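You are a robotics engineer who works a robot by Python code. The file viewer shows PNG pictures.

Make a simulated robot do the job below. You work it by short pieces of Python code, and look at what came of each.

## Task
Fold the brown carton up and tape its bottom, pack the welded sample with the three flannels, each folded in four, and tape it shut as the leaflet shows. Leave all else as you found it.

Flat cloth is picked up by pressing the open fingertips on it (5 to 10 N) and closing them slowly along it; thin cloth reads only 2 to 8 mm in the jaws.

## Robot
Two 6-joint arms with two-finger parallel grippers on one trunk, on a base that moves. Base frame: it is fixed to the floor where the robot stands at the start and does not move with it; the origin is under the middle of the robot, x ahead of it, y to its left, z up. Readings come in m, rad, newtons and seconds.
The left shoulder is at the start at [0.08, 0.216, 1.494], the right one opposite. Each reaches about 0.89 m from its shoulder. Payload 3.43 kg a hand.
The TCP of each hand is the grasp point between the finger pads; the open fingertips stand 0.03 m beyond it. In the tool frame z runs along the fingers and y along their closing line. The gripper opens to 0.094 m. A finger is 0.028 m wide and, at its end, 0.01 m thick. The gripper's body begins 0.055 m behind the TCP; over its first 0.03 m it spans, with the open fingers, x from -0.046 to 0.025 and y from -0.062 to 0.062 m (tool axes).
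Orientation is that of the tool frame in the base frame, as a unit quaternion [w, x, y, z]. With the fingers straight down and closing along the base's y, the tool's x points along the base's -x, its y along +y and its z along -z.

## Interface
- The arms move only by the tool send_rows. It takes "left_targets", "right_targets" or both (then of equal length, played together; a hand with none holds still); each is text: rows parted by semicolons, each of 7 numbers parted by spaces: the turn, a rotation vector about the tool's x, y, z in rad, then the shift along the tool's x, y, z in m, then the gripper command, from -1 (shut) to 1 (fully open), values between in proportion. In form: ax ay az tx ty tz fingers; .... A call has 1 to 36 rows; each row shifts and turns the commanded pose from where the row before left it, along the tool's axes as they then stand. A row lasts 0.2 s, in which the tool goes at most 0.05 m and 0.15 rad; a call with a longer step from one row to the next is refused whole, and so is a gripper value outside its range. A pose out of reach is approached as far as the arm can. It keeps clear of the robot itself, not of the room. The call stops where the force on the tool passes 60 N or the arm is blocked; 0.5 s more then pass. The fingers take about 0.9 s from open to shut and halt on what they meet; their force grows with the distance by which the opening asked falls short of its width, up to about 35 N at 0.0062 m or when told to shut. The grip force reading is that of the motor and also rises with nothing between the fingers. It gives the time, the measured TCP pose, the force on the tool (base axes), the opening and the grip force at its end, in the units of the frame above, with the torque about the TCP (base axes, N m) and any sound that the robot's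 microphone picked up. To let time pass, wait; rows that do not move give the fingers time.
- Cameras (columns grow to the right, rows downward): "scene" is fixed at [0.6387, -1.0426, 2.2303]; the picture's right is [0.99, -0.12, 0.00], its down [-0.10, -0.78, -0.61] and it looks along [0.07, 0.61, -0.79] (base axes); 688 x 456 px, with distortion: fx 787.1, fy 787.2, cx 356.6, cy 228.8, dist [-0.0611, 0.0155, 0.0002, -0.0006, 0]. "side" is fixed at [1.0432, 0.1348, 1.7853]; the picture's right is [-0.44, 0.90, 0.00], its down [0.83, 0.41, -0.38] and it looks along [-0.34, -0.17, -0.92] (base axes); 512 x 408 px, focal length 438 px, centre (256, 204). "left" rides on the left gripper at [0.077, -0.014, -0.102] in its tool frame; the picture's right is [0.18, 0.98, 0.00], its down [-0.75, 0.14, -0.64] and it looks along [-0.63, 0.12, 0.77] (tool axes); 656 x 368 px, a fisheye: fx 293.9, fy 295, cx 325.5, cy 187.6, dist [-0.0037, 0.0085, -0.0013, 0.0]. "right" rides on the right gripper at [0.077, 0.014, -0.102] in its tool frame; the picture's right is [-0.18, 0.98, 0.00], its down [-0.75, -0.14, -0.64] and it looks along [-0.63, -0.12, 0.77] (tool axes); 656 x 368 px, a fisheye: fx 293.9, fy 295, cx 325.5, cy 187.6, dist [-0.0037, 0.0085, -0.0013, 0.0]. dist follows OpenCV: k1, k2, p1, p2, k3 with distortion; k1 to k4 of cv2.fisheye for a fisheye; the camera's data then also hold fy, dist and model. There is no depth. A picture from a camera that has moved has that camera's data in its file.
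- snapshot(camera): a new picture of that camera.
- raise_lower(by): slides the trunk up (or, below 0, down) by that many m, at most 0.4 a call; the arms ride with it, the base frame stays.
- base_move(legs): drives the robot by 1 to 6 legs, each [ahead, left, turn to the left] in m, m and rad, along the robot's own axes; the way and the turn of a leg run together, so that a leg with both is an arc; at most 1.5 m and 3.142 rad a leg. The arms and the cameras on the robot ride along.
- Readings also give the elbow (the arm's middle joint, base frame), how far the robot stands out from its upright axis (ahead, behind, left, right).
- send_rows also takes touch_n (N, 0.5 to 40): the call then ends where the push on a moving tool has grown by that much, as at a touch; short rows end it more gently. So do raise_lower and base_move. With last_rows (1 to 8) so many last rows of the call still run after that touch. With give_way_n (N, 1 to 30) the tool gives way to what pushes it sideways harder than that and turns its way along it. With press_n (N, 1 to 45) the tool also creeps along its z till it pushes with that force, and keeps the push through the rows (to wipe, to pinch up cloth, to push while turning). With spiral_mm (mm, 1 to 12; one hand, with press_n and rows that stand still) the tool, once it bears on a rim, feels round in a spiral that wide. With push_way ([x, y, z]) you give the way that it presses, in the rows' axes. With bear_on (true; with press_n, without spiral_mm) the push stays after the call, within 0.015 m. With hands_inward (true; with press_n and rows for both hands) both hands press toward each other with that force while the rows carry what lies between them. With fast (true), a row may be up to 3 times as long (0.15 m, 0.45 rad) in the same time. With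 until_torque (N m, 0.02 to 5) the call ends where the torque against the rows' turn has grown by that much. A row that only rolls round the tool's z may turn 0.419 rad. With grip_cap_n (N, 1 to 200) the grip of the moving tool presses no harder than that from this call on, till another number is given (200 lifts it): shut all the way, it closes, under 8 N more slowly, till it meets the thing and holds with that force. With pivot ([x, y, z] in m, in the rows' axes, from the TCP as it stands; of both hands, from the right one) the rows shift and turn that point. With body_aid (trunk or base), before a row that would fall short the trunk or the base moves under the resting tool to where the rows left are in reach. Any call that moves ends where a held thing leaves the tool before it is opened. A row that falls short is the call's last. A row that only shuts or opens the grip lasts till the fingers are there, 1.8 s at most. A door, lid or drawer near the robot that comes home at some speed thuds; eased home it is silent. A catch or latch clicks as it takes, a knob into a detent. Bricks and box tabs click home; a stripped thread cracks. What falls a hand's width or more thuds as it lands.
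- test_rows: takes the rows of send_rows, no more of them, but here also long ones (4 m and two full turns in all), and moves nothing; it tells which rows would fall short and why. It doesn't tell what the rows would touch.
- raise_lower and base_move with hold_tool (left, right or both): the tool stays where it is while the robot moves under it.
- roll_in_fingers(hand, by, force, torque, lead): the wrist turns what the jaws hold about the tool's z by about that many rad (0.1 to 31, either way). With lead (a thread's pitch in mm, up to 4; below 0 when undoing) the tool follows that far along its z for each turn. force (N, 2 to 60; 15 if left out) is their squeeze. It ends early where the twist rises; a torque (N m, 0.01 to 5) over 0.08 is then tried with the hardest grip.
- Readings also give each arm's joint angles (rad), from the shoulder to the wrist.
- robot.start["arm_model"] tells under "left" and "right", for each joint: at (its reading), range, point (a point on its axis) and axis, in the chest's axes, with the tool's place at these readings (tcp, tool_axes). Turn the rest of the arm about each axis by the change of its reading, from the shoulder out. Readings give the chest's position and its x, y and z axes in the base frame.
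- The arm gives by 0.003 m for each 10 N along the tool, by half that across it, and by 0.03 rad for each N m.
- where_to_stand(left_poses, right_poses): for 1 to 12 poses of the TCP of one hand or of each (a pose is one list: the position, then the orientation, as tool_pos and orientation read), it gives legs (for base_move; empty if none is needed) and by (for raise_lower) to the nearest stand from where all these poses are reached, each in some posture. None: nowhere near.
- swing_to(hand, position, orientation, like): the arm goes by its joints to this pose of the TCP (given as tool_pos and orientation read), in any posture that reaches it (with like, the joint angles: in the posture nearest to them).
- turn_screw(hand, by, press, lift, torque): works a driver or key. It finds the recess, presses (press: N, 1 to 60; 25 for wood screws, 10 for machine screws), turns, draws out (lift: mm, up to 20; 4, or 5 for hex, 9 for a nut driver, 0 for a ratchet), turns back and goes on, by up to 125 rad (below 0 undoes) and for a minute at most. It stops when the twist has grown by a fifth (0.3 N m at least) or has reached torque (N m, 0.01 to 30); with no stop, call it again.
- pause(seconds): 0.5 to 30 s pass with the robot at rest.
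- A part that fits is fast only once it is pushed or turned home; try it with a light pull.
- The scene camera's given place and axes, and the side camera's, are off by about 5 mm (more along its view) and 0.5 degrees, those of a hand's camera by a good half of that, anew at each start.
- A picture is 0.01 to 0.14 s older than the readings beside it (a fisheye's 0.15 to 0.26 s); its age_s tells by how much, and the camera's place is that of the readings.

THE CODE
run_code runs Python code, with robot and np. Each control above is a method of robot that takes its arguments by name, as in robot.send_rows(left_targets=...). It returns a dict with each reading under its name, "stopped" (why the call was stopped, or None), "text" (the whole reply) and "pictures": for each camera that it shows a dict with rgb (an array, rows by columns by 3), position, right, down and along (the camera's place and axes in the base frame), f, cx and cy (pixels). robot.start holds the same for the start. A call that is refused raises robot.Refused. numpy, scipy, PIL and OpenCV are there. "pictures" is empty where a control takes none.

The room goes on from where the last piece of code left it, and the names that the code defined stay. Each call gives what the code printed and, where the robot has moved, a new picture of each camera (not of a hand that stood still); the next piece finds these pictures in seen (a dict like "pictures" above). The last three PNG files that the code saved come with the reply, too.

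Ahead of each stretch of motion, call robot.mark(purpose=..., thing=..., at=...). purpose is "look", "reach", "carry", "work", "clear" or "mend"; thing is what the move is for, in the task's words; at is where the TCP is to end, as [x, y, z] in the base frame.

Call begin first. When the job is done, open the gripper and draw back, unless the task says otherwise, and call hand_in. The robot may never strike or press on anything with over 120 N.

Request:
begin()

```text
The code runs in /workdir/runs/start0.
time_s: 0.0
left_tool_pos: [0.4252, 0.2929, 1.0294]
left_orientation: [0.0, -0.001, 1.0, 0.0]
left_wrist_force: [0.0, 0.0, 0.0]
left_torque: [0.0, 0.0, 0.0]
left_finger_gap: 0.0941
left_finger_force: 0.1
left_joint angles: [0.22, 0.037, 0.0, 1.974, 0.0, -2.009, -0.22]
left_elbow: [0.129, 0.227, 1.133]
right_tool_pos: [0.4796, -0.1483, 0.9604]
right_orientation: [0.0, 0.0, 1.0, 0.0]
right_wrist_force: [0.0, 0.0, 0.0]
right_torque: [0.0, 0.0, 0.0]
right_finger_gap: 0.0941
right_finger_force: 0.2
right_joint angles: [-0.168, 0.138, 0.0, 1.63, 0.0, -1.766, 0.168]
right_elbow: [0.165, -0.201, 1.14]
trunk travel left (down, up): [-0.825, 0.015]
robot x, y, heading: [-0.0003, -0.0002, 0.003]
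stands out: [0.53, 0.33, 0.36, 0.3]
chest position: [0.0003, 0.0, 1.4937]
chest axes: [[1.0, 0.0, -0.0002], [0.0, 1.0, 0.0], [0.0002, 0.0, 1.0]]
at 0 s; pictures: scene, right, left, side
```

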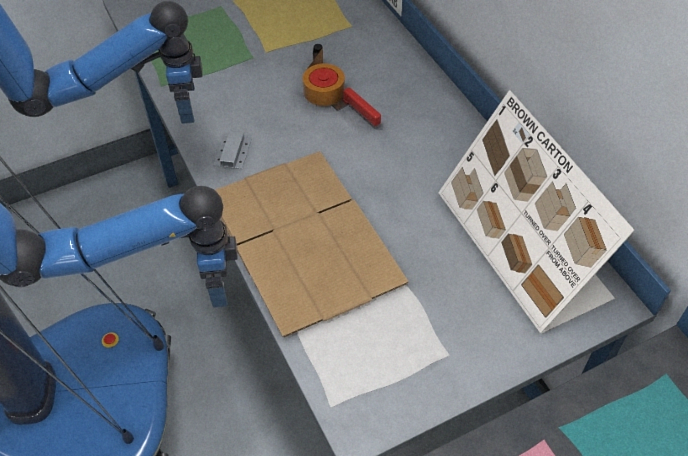

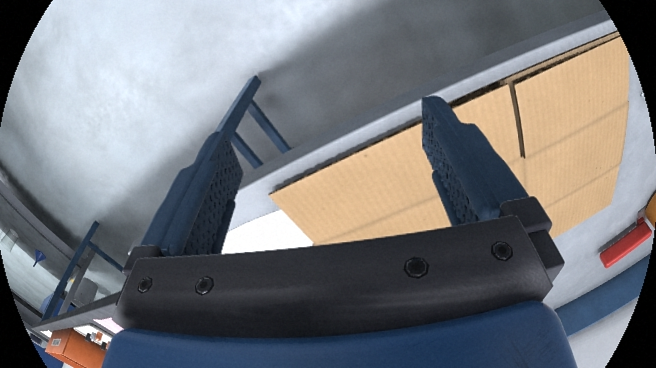

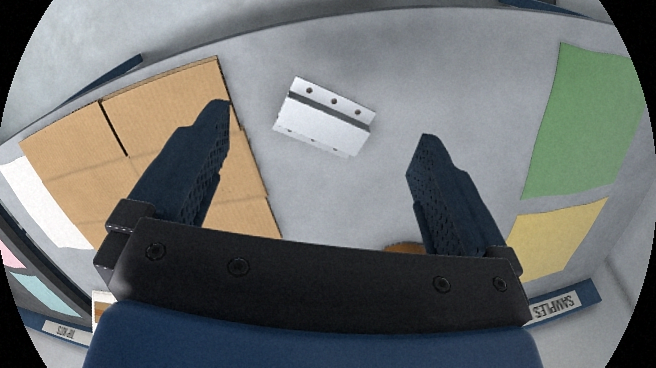

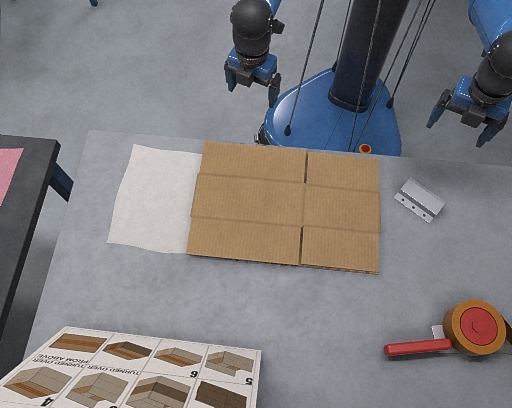

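```python
import cv2, os, json
from PIL import Image
print(os.getcwd())
st=robot.start
for k,v in st.items():
    if k not in('pictures','text'): print(k, v)
for k,p in st['pictures'].items():
    print(k,{a:(b if a!='rgb' else b.shape) for a,b in p.items()})
def crop(img,box,s,name):
    x0,y0,x1,y1=box
    c=img[y0:y1,x0:x1]
    c=cv2.resize(c,None,fx=s,fy=s,interpolation=cv2.INTER_CUBIC)
    Image.fromarray(c).save(name)
P=st['pictures']
crop(P['scene']['rgb'],(420,80,650,345),4.5,'a.png')
crop(P['side']['rgb'],(0,310,280,408),5,'b.png')
crop(P['scene']['rgb'],(190,20,460,420),3,'c.png')
print([m for m in dir(robot) if not m.startswith('_')])
```

```text
/workdir/runs/start0
stopped None
time_s 0.0
left_tool_pos [0.4252, 0.2929, 1.0294]
left_orientation [0.0, -0.001, 1.0, 0.0]
left_wrist_force [0.0, 0.0, 0.0]
left_torque [0.0, 0.0, 0.0]
left_finger_gap 0.0941
left_finger_force 0.1
left_joint angles [0.22, 0.037, 0.0, 1.974, 0.0, -2.009, -0.22]
left_elbow [0.129, 0.227, 1.133]
right_tool_pos [0.4796, -0.1483, 0.9604]
right_orientation [0.0, 0.0, 1.0, 0.0]
right_wrist_force [0.0, 0.0, 0.0]
right_torque [0.0, 0.0, 0.0]
right_finger_gap 0.0941
right_finger_force 0.2
right_joint angles [-0.168, 0.138, 0.0, 1.63, 0.0, -1.766, 0.168]
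right_elbow [0.165, -0.201, 1.14]
trunk travel left (down, up) [-0.825, 0.015]
robot x, y, heading [-0.0003, -0.0002, 0.003]
stands out [0.53, 0.33, 0.36, 0.3]
chest position [0.0003, 0.0, 1.4937]
chest axes [[1.0, 0.0, -0.0002], [0.0, 1.0, 0.0], [0.0002, 0.0, 1.0]]
arm_model {'left': {'at': [0.22026, 0.03648, 0.0, 1.97397, 0.00017, -2.0094, -0.21921], 'range': [[-1.8675, 1.8675], [-1.15192, 2.16421], [0.0, 0.0], [0.03491, 2.56563], [-2.86234, 2.86234], [-2.00713, 2.00713], [-3.00197, 3.00197]], 'point': [[0.0797, 0.2156, 0.1021], [0.0797, 0.2156, 0.0002], [0.0836, 0.2165, -0.1084], [0.1287, 0.2266, -0.3606], [0.2339, 0.2501, -0.3508], [0.4245, 0.2928, -0.2589], [0.4246, 0.2928, -0.3289]], 'axis': [[-0.0002, 0.0, 1.0], [0.2185, -0.9758, 0.0], [0.0, 0.0, 0.0], [0.2185, -0.9758, 0.0], [-0.883, -0.1977, -0.4257], [0.2184, -0.9759, 0.0002], [-0.0011, -0.0001, 1.0]], 'slides': [False, False, False, False, False, False, False], 'tcp': [0.4248, 0.2928, -0.4639], 'tool_axes': [[-1.0, -0.001, -0.0011], [-0.001, 1.0, 0.0001], [0.0011, 0.0001, -1.0]]}, 'right': {'at': [-0.16703, 0.13753, 0.0, 1.62979, -0.00017, -1.76715, 0.16703], 'range': [[-1.8675, 1.8675], [-1.15192, 2.16421], [0.0, 0.0], [0.03491, 2.56563], [-2.86234, 2.86234], [-2.00713, 2.00713], [-3.00197, 3.00197]], 'point': [[0.0797, -0.2157, 0.1021], [0.0797, -0.2157, 0.0002], [0.0944, -0.2132, -0.1075], [0.1649, -0.2013, -0.3537], [0.2703, -0.1835, -0.3701], [0.4791, -0.1483, -0.3279], [0.4792, -0.1483, -0.3979]], 'axis': [[0.0002, 0.0, -1.0], [0.1663, -0.9861, 0.0], [0.0, 0.0, 0.0], [0.1663, -0.9861, 0.0], [0.9671, 0.1631, 0.1954], [0.1663, -0.9861, 0.0001], [0.0004, 0.0, -1.0]], 'slides': [False, False, False, False, False, False, False], 'tcp': [0.4792, -0.1483, -0.5329], 'tool_axes': [[-1.0, 0.0, -0.0004], [0.0, 1.0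, 0.0], [0.0004, 0.0, -1.0]]}}
scene {'position': array([ 0.6387, -1.0426,  2.2303]), 'right': array([ 0.9926, -0.121 ,  0.    ]), 'down': array([-0.0955, -0.7836, -0.6139]), 'along': array([ 0.0743,  0.6094, -0.7894]), 'f': 787.1, 'cx': 356.6, 'cy': 228.8, 'fy': 787.2, 'dist': array([-0.0611,  0.0155,  0.0002, -0.0006,  0.    ]), 'model': 'radial', 'age_s': 0.114, 'rgb': (456, 688, 3)}
right {'position': array([ 0.4021, -0.1341,  1.0621]), 'right': array([ 0.1828,  0.9831, -0.0017]), 'down': array([ 0.7534, -0.139 ,  0.6427]), 'along': array([ 0.6316, -0.1188, -0.7661]), 'f': 293.9, 'cx': 325.5, 'cy': 187.6, 'fy': 295.0, 'dist': array([-0.0037,  0.0085, -0.0013,  0.    ]), 'model': 'fisheye', 'age_s': 0.161, 'rgb': (368, 656, 3)}
left {'position': array([0.3477, 0.2776, 1.1309]), 'right': array([-0.1864,  0.9825, -0.0019]), 'down': array([0.7525, 0.144 , 0.6427]), 'along': array([ 0.6317,  0.1184, -0.7661]), 'f': 293.9, 'cx': 325.5, 'cy': 187.6, 'fy': 295.0, 'dist': array([-0.0037,  0.0085, -0.0013,  0.    ]), 'model': 'fisheye', 'age_s': 0.213, 'rgb': (368, 656, 3)}
side {'position': array([1.0432, 0.1348, 1.7853]), 'right': array([-0.4414,  0.8973,  0.    ]), 'down': array([ 0.83  ,  0.4082, -0.3802]), 'along': array([-0.3411, -0.1678, -0.9249]), 'f': 437.7, 'cx': 256.0, 'cy': 204.0, 'age_s': 0.116, 'rgb': (408, 512, 3)}
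['Refused', 'start']
at 0 s; pictures: a.png, b.png, c.png
```

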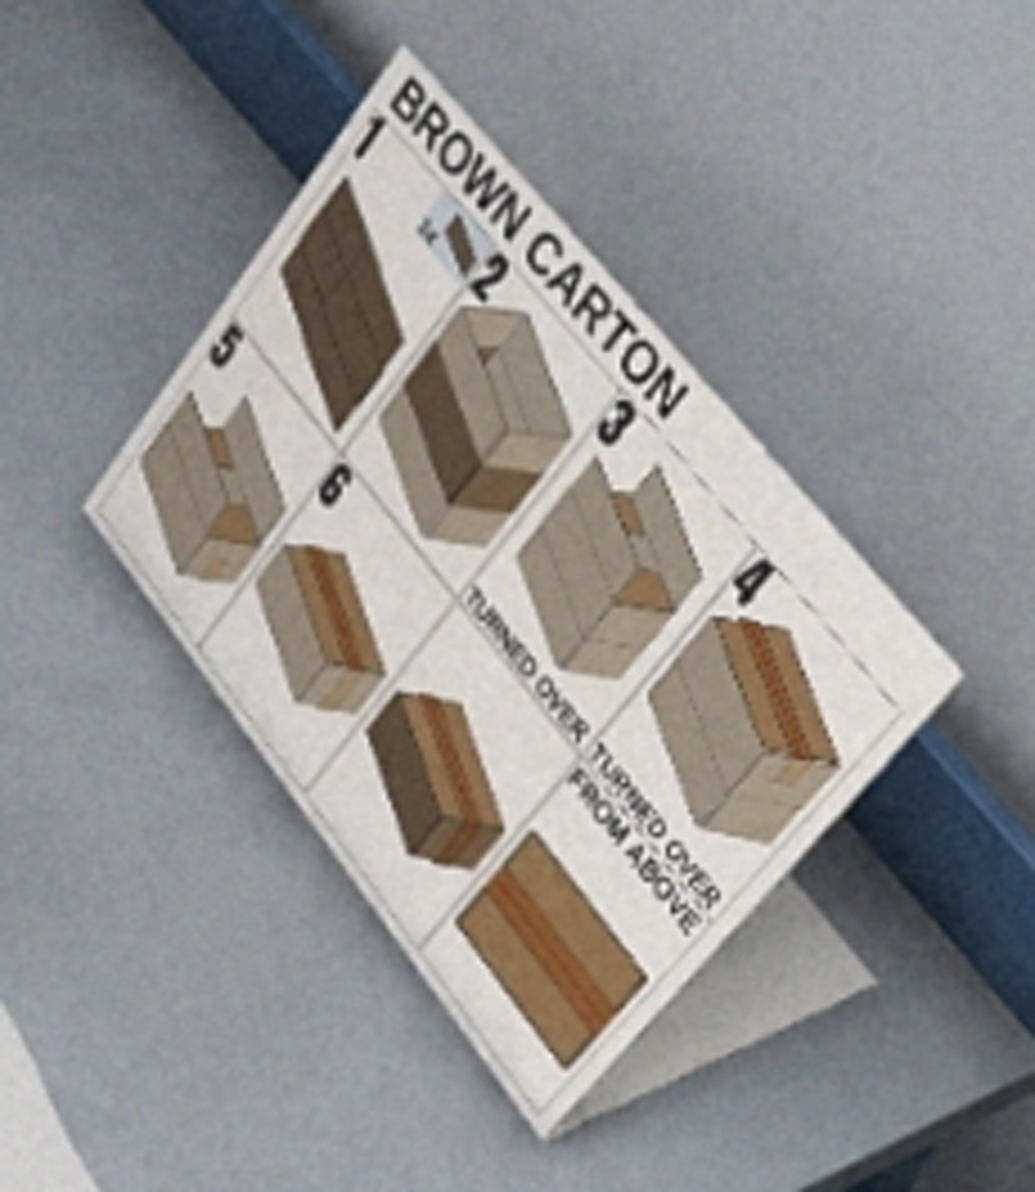

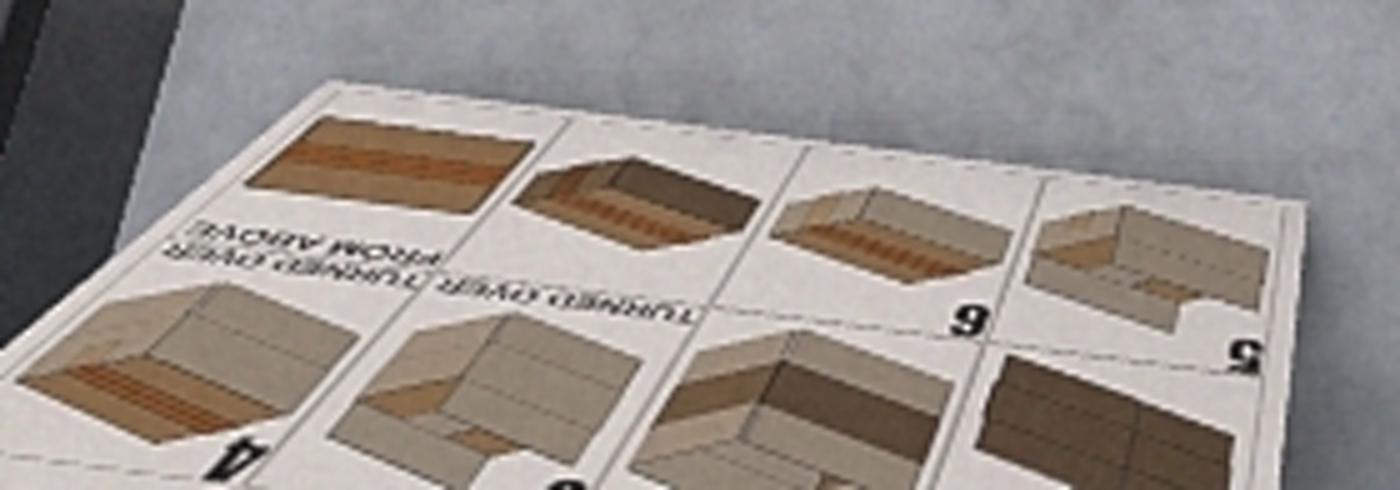

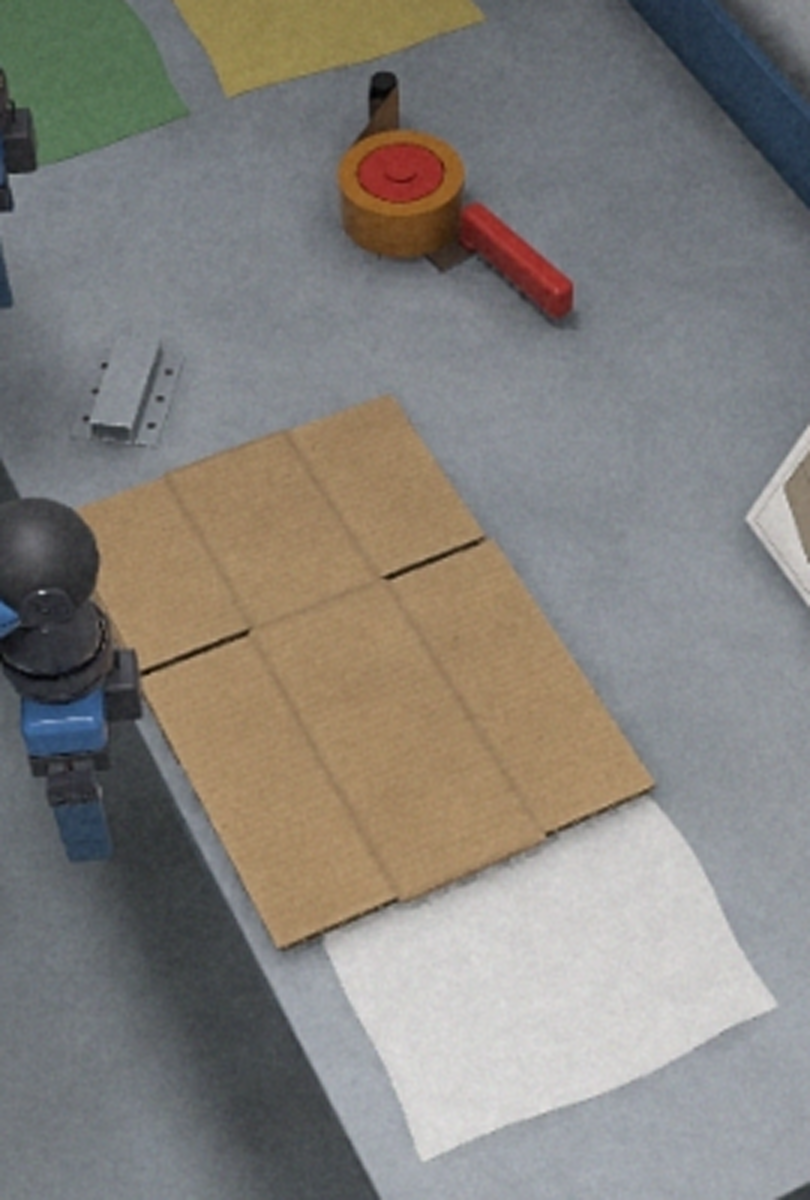

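```python
import time
from scipy.spatial.transform import Rotation as Rot
def snap(cam,n=1):
    ims=[]
    for i in range(n):
        r=robot.snapshot(camera=cam)
        p=r['pictures'][cam]
        ims.append(p['rgb'].astype(np.float32))
    p=dict(p); p['rgb']=np.clip(np.mean(ims,0),0,255).astype(np.uint8)
    return p
t=time.time()
S0=snap('scene',8); D0=snap('side',8)
print(time.time()-t)
r=robot.snapshot(camera='left'); print(r['text'])
src=np.float32([[509.5,90],[634,230],[541.5,333],[438.5,193]])
dst=np.float32([[0,0],[1400,0],[1400,1000],[0,1000]])
H=cv2.getPerspectiveTransform(src,dst)
Image.fromarray(cv2.warpPerspective(S0['rgb'],H,(1400,1000),flags=cv2.INTER_CUBIC)).save('a.png')
crop(D0['rgb'],(370,280,512,380),8,'b.png')
crop(S0['rgb'],(290,30,400,140),9,'c.png')
```

```text
3.5965213775634766
taken
at 0 s; pictures: a.png, b.png, c.png
```

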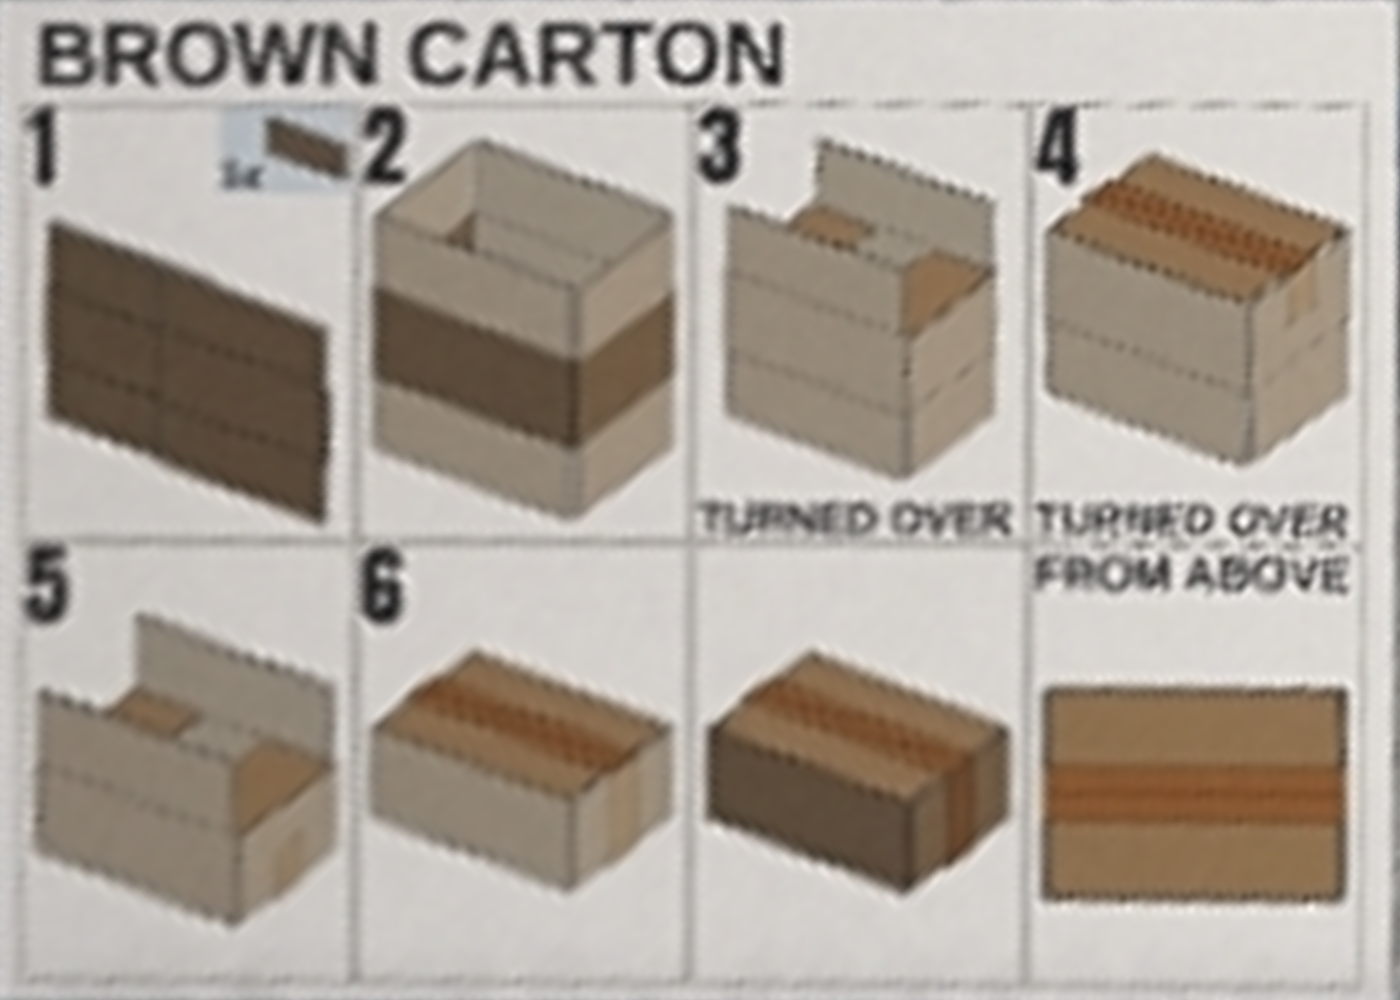

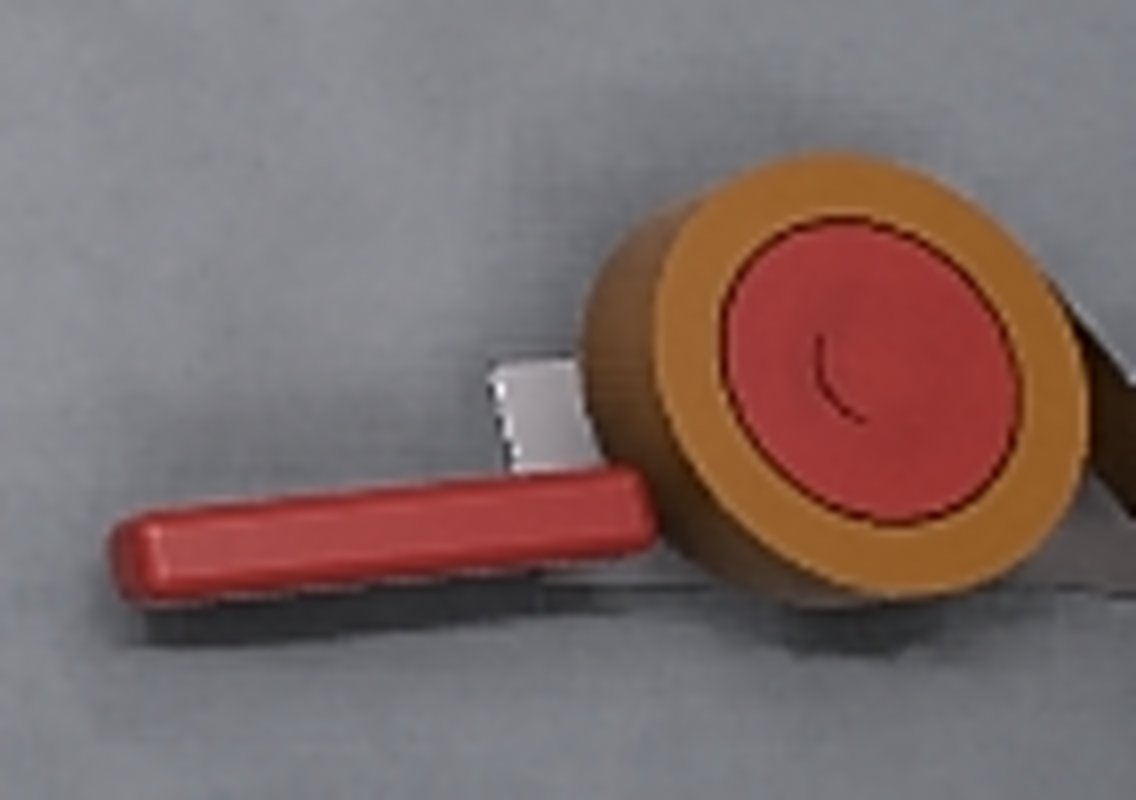

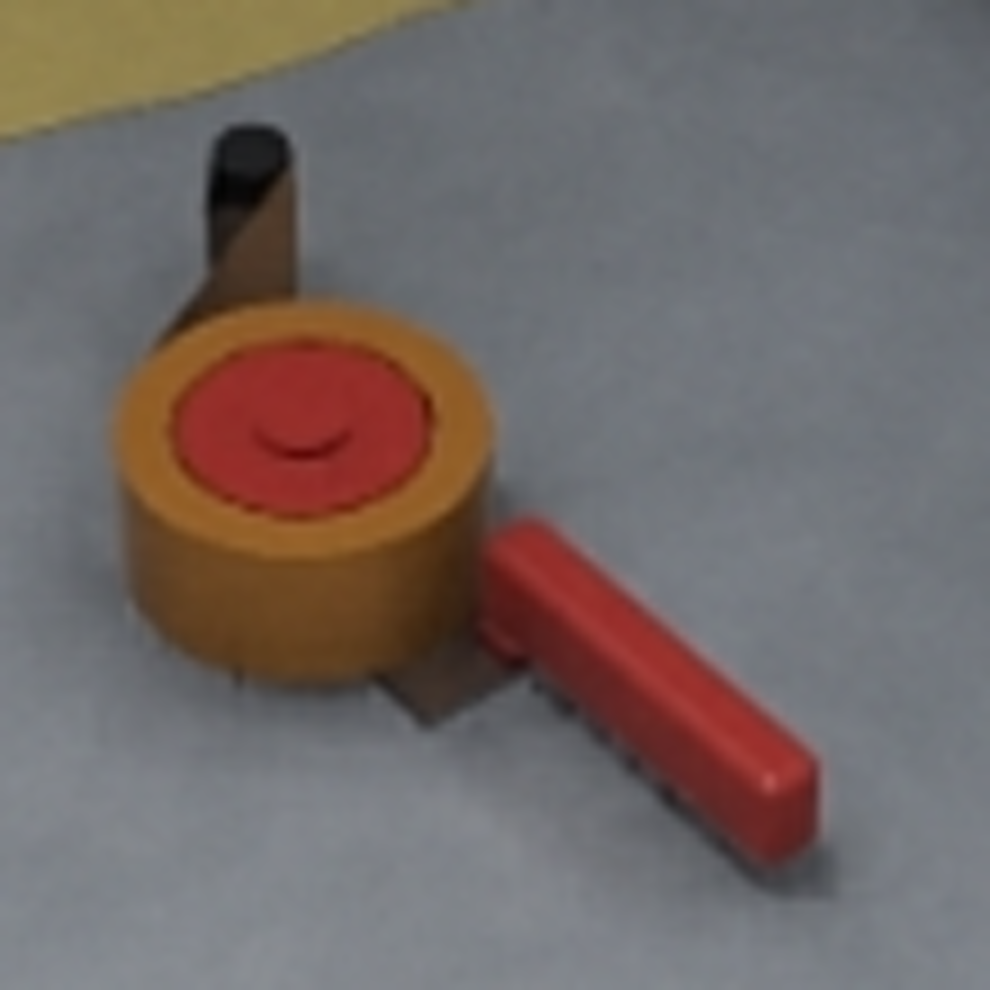

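```python
def Kmat(p): return np.array([[p['f'],0,p['cx']],[0,p.get('fy',p['f']),p['cy']],[0,0,1.]])
def Rc(p): return np.array([p['right'],p['down'],p['along']],float)
def ray(p,uv):
    uv=np.array(uv,float).reshape(-1,1,2)
    m=p.get('model')
    if m=='fisheye':
        x=(uv[:,0,0]-p['cx'])/p['f']; y=(uv[:,0,1]-p['cy'])/p['fy']
        td=np.hypot(x,y); th=td.copy(); k=p['dist']
        for i in range(20):
            th=td/(1+k[0]*th**2+k[1]*th**4+k[2]*th**6+k[3]*th**8)
        s=np.sin(th)/np.maximum(td,1e-9)
        d=np.stack([x*s,y*s,np.cos(th)],1)
    else:
        n=cv2.undistortPoints(uv,Kmat(p),np.array(p.get('dist',np.zeros(5)),float)).reshape(-1,2)
        d=np.c_[n,np.ones(len(n))]
    d=d@Rc(p); d/=np.linalg.norm(d,axis=1,keepdims=True)
    return d.squeeze()
def proj(p,X):
    X=np.array(X,float).reshape(-1,3)
    c=(X-np.array(p['position']))@Rc(p).T
    if p.get('model')=='fisheye':
        r=np.hypot(c[:,0],c[:,1]); th=np.arctan2(r,c[:,2]); k=p['dist']
        td=th*(1+k[0]*th**2+k[1]*th**4+k[2]*th**6+k[3]*th**8)
        s=td/np.maximum(r,1e-9)
        return np.stack([p['f']*c[:,0]*s+p['cx'],p['fy']*c[:,1]*s+p['cy']],1).squeeze()
    x=c[:,0]/c[:,2]; y=c[:,1]/c[:,2]
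    k=np.array(p.get('dist',np.zeros(5)),float); r2=x*x+y*y
    g=1+k[0]*r2+k[1]*r2**2+k[4]*r2**3
    xd=x*g+2*k[2]*x*y+k[3]*(r2+2*x*x); yd=y*g+k[2]*(r2+2*y*y)+2*k[3]*x*y
    return np.stack([p['f']*xd+p['cx'],p.get('fy',p['f'])*yd+p['cy']],1).squeeze()
def onz(p,uv,z):
    d=np.atleast_2d(ray(p,uv)); o=np.array(p['position'])
    return (o+d*((z-o[2])/d[:,2:3])).squeeze()
def tri(*obs):
    A=np.zeros((3,3)); b=np.zeros(3); L=[]
    for p,uv in obs:
        d=ray(p,uv); o=np.array(p['position']); M=np.eye(3)-np.outer(d,d); A+=M; b+=M@o; L.append((M,o))
    X=np.linalg.solve(A,b)
    return X, [round(float(np.linalg.norm(M@(X-o))),4) for M,o in L]
np.set_printoptions(precision=4,suppress=True,linewidth=160)
def cropg(img,box,s,name,step=10,pts=None):
    x0,y0,x1,y1=box
    c=cv2.resize(img[y0:y1,x0:x1],None,fx=s,fy=s,interpolation=cv2.INTER_CUBIC).copy()
    for x in range((x0//step+1)*step,x1,step):
        X=int((x-x0+.5)*s); cv2.line(c,(X,0),(X,8),(255,255,0),1); cv2.putText(c,str(x),(X-12,20),0,0.38,(255,255,0),1)
        for y in range((y0//step+1)*step,y1,step):
            cv2.circle(c,(X,int((y-y0+.5)*s)),1,(0,255,255),-1)
    for y in range((y0//step+1)*step,y1,step):
        Y=int((y-y0+.5)*s); cv2.line(c,(0,Y),(8,Y),(255,255,0),1); cv2.putText(c,str(y),(10,Y+4),0,0.38,(255,255,0),1)
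    if pts is not None:
        for u,v in np.atleast_2d(pts): cv2.drawMarker(c,(int((u-x0+.5)*s),int((v-y0+.5)*s)),(255,0,255),0,9,1)
    Image.fromarray(c).save(name)
L0=snap('left',6); R0=snap('right',6)
cropg(S0['rgb'],(205,120,455,410),4,'a.png')
cropg(D0['rgb'],(95,125,455,285),4,'b.png')
cropg(L0['rgb'],(0,20,400,260),3.5,'c.png',20)
```

```text
at 0 s; pictures: a.png, b.png, c.png
```

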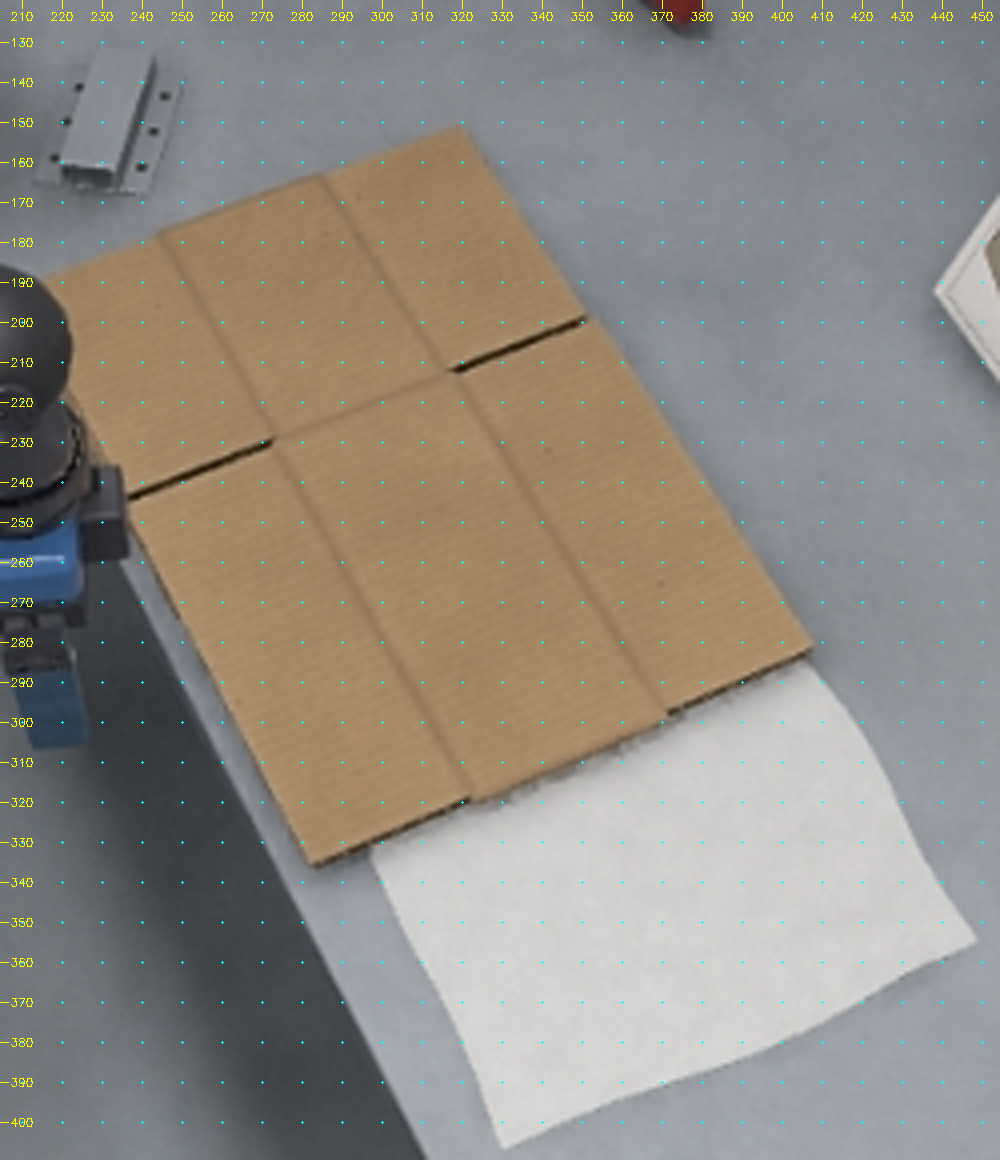

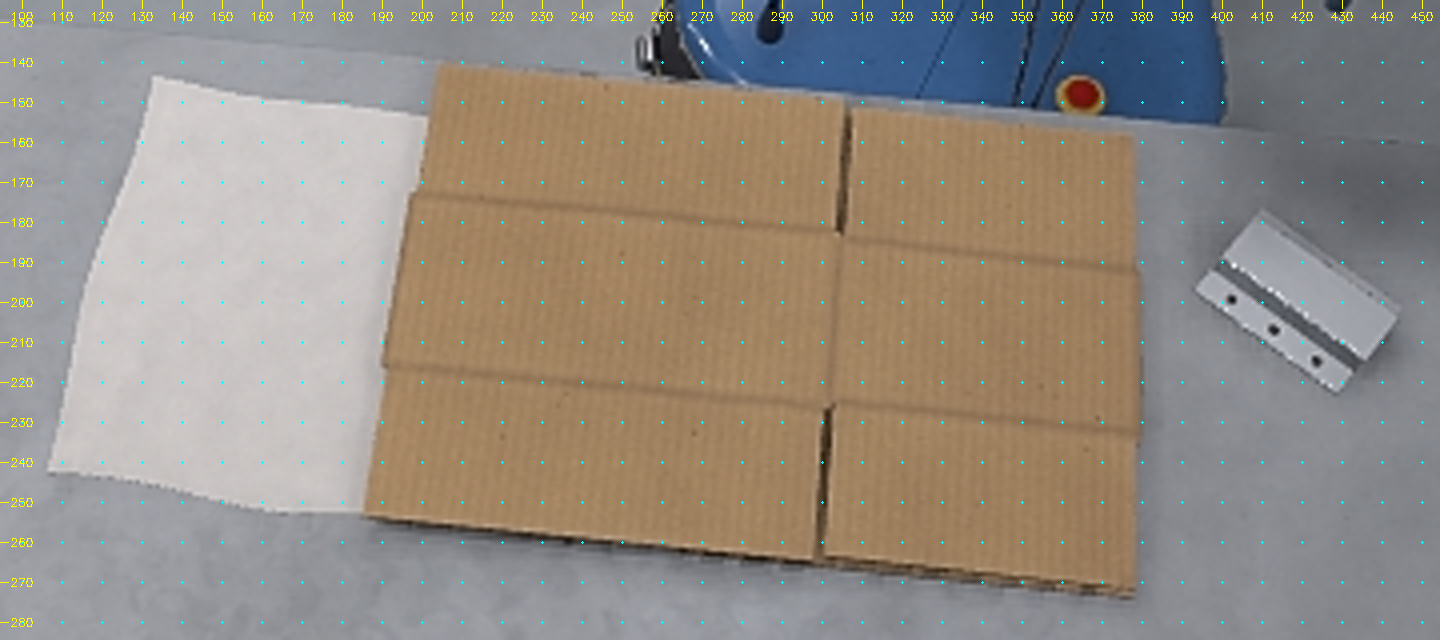

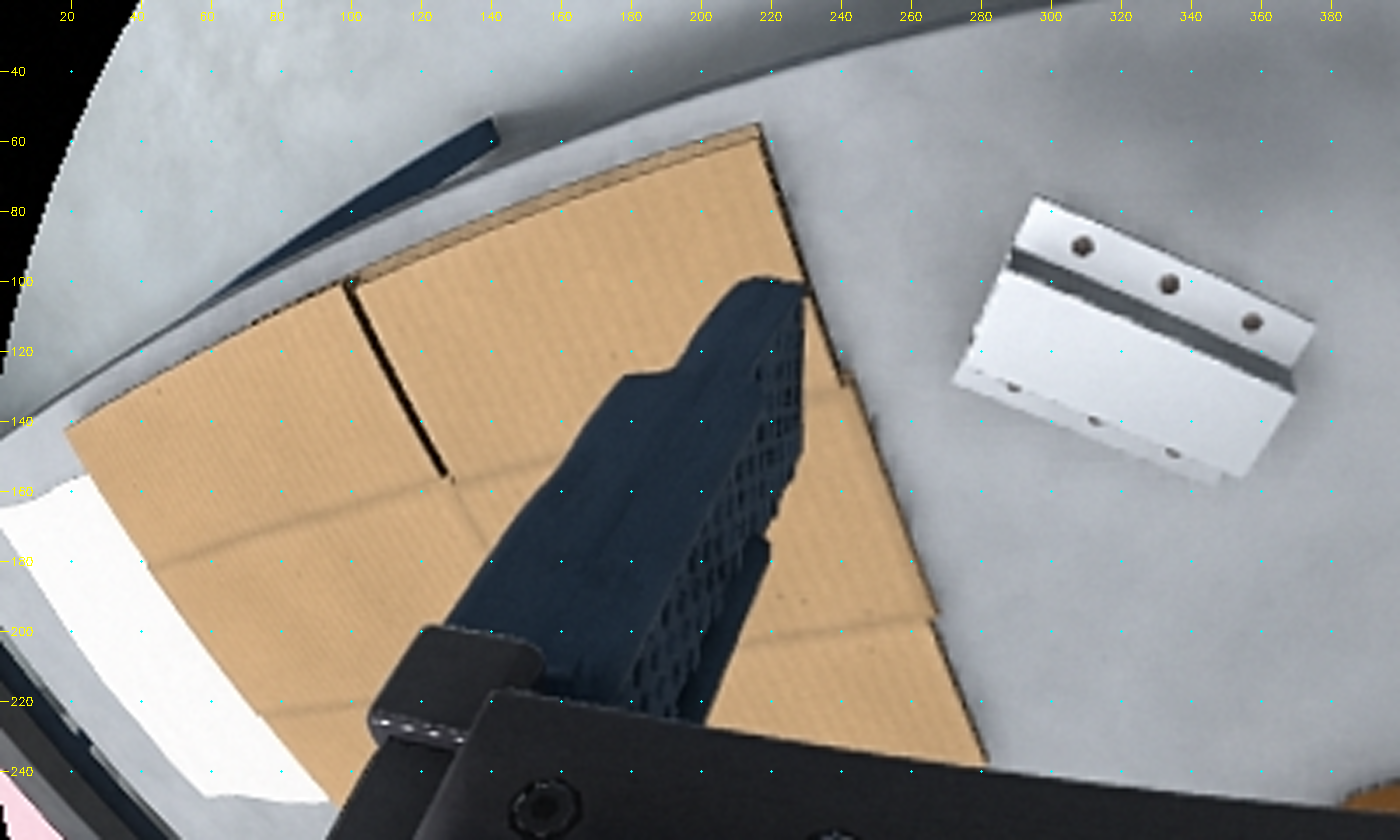

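```python
pts={'near-right':[(S0,(283,335)),(D0,(204,141)),(L0,(18.5,142))],
'far-right':[(S0,(407.5,281)),(D0,(185.5,253.5))],
'far-left':[(S0,(319.5,150.7)),(D0,(378,271.5))],
'near-left':[(D0,(377.5,158.5)),(L0,(216.5,59))],
'slot near in':[(S0,(272.5,229.5)),(D0,(304.5,183.5)),(L0,(127.5,156.5))],
'slot far in':[(S0,(317,212)),(D0,(302,225.5))],
'slot far out':[(S0,(351,199)),(D0,(299,264))],
'slot near out':[(S0,(236,244)),(D0,(306.5,151)),(L0,(99.5,101))],
'crease near R':[(S0,(322.5,318.5)),(D0,(197,172.5)),(L0,(42,182))],
'crease far R':[(S0,(371,296.5)),(D0,(190,215.5)),(L0,(73,224.5))],
'crease near L':[(S0,(244,177.5)),(D0,(379,192)),(L0,(243,129))],
'crease far L':[(S0,(284.5,162.5)),(D0,(379.5,233)),(L0,(267.5,195.5))],
'white1':[(S0,(330.5,406.5)),(D0,(132.5,143.5))],
'white2':[(S0,(449,354.5)),(D0,(106.5,242))],
'hole1':[(S0,(240,161.3)),(D0,(402.3,199.3)),(L0,(289.3,130))],
'hole3':[(S0,(245.7,143.5)),(D0,(423.6,214.7)),(L0,(335,149))],
}
for k,o in pts.items(): print(k,*tri(*o))
cropg(R0['rgb'],(230,10,656,260),3.3,'a.png',20)
cropg(L0['rgb'],(370,0,656,340),3.3,'b.png',20)
cropg(S0['rgb'],(120,0,420,140),4.5,'c.png',10)
```

```text
near-right [ 0.5911 -0.227   0.8396] [0.0052, 0.0079, 0.0053]
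far-right [ 0.8655 -0.1236  0.8389] [0.0057, 0.0057]
far-left [0.714  0.2773 0.8382] [0.0057, 0.0057]
near-left [0.445  0.1757 0.8232] [0.0014, 0.0014]
slot near in [0.5871 0.0443 0.8402] [0.007, 0.0084, 0.0046]
slot far in [0.691  0.0837 0.8426] [0.006, 0.006]
slot far out [0.7739 0.1147 0.8394] [0.0076, 0.0076]
slot near out [0.504  0.0138 0.8398] [0.0065, 0.0084, 0.0045]
crease near R [ 0.6758 -0.1991  0.8417] [0.0061, 0.0081, 0.0041]
crease far R [ 0.7808 -0.1595  0.8437] [0.0059, 0.0076, 0.0052]
crease near L [0.5272 0.2136 0.8324] [0.007, 0.007, 0.0036]
crease far L [0.6255 0.25   0.833 ] [0.0066, 0.006, 0.0032]
white1 [ 0.674  -0.387   0.8287] [0.0061, 0.0061]
white2 [ 0.9208 -0.3021  0.8284] [0.0045, 0.0045]
hole1 [0.5199 0.2691 0.8307] [0.0071, 0.0067, 0.0034]
hole3 [0.5357 0.3268 0.8307] [0.0072, 0.0064, 0.0032]
at 0 s; pictures: a.png, b.png, c.png
```

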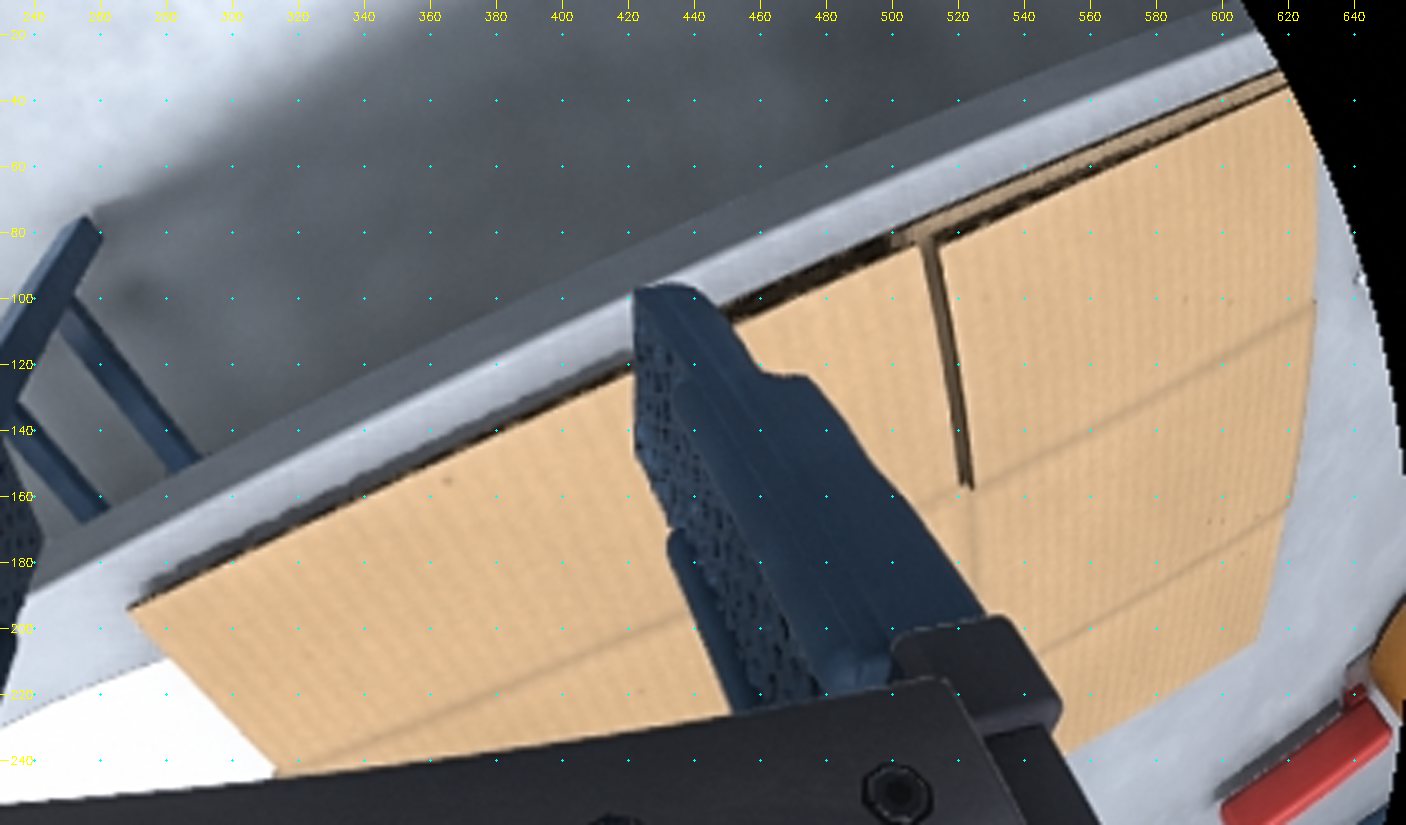

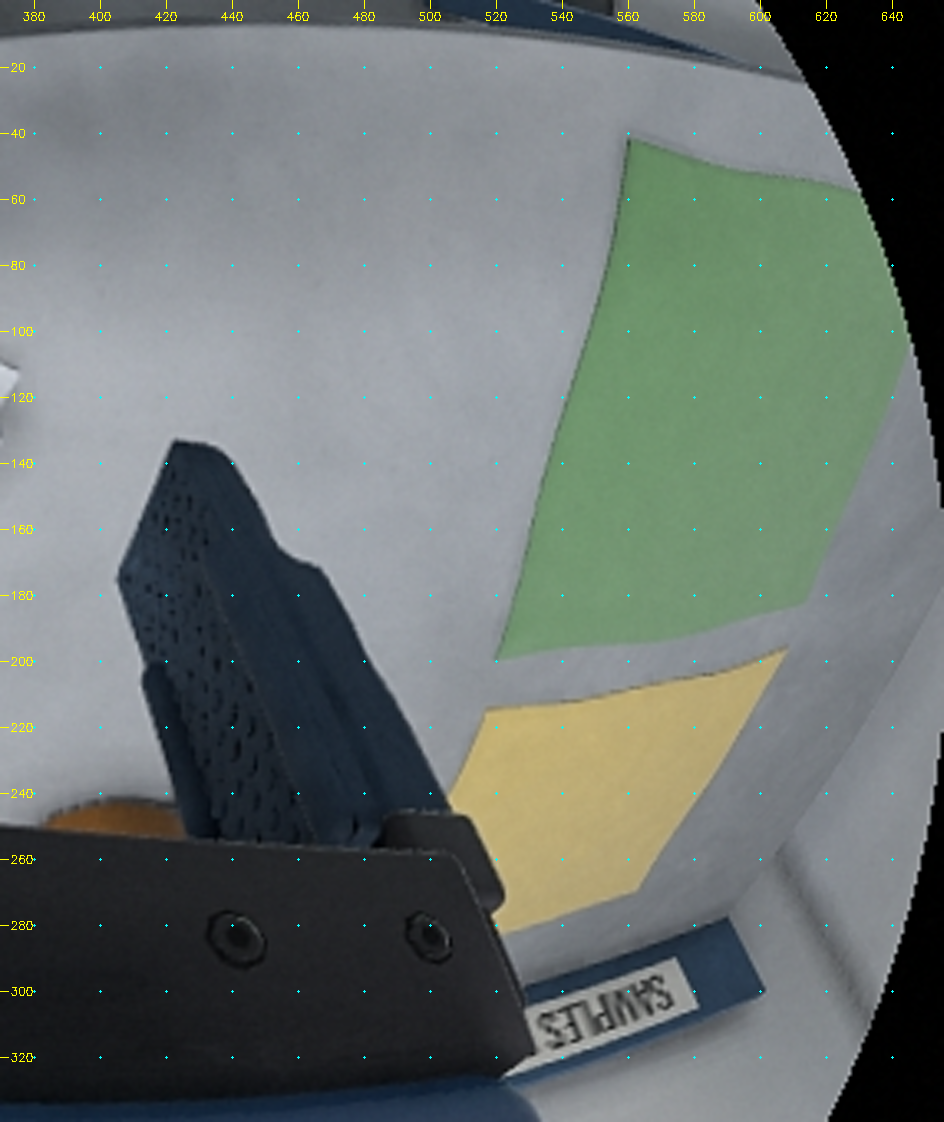

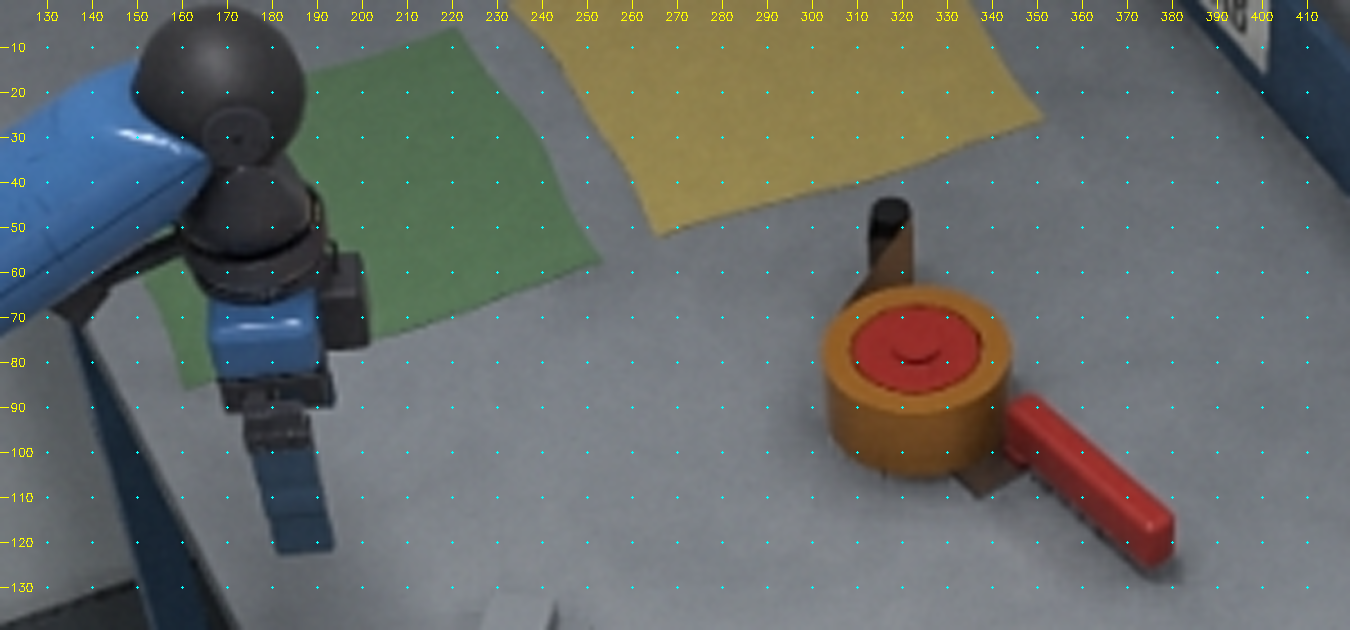

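```python
def q2R(q): return Rot.from_quat([q[1],q[2],q[3],q[0]]).as_matrix()
def R2q(R):
    x,y,z,w=Rot.from_matrix(R).as_quat(); return [w,x,y,z]
def pose(r,h): return np.array(r[h+'_tool_pos'],float), q2R(r[h+'_orientation'])
def tipcorners(r,h):
    p,R=pose(r,h); g=r[h+'_finger_gap']/2
    L=[[sx*0.014,sy*(g+o),0.03] for sy in(-1,1) for o in (0,0.01) for sx in(1,-1)]
    return p+np.array(L)@R.T
for h,c in(('left',L0),('right',R0)):
    T=tipcorners(st,h)
    print(h); print(np.c_[T,proj(c,T),proj(S0,T),proj(D0,T)])
cropg(L0['rgb'],(160,80,480,220),4,'a.png',10,proj(L0,tipcorners(st,'left')))
cropg(R0['rgb'],(160,80,480,220),4,'b.png',10,proj(R0,tipcorners(st,'right')))
cropg(D0['rgb'],(210,50,512,160),5,'c.png',10,proj(D0,np.r_[tipcorners(st,'right'),tipcorners(st,'left')]))
```

```text
left
[[  0.4113   0.2458   0.9994 238.9387 103.9393 184.5813 124.132  435.3568 118.5424]
 [  0.4393   0.2459   0.9994 237.6559 150.5625 197.2423 122.9959 431.3393 128.7861]
 [  0.4113   0.2358   0.9994 219.9663 101.7752 184.5228 127.301  430.7849 116.774 ]
 [  0.4393   0.2359   0.9994 220.3894 148.216  197.229  126.1581 426.727  126.9806]
 [  0.4111   0.3399   0.9994 419.5131 134.7235 185.1264  95.3935 479.202  135.502 ]
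 [  0.4391   0.34     0.9994 402.4748 175.8803 197.3766  94.3191 475.5807 146.1055]
 [  0.4111   0.3499   0.9994 435.8629 138.4363 185.1837  92.4503 483.9509 137.3389]
 [  0.4391   0.35     0.9994 417.8593 178.5136 197.3917  91.3822 480.3734 147.9817]]
right
[[  0.4656  -0.1953   0.9304 233.8434 133.8091 215.7333 306.1537 238.674   82.6735]
 [  0.4936  -0.1953   0.9304 250.6116 175.1015 230.1301 304.7048 233.2799  91.3942]
 [  0.4656  -0.2053   0.9304 217.4108 137.4684 215.802  310.4977 234.9427  81.1583]
 [  0.4936  -0.2053   0.9304 235.1634 177.6886 230.2552 309.039  229.523   89.8508]
 [  0.4656  -0.1012   0.9304 414.5519 103.8009 215.1341 266.8793 274.3823  97.1743]
 [  0.4936  -0.1012   0.9304 415.5296 150.397  229.0182 265.5192 269.2396 106.1663]
 [  0.4656  -0.0912   0.9304 433.4565 101.7293 215.0752 262.8694 278.2416  98.7415]
 [  0.4936  -0.0912   0.9304 432.7453 148.125  228.9068 261.5183 273.1267 107.7631]]
at 0 s; pictures: a.png, b.png, c.png
```

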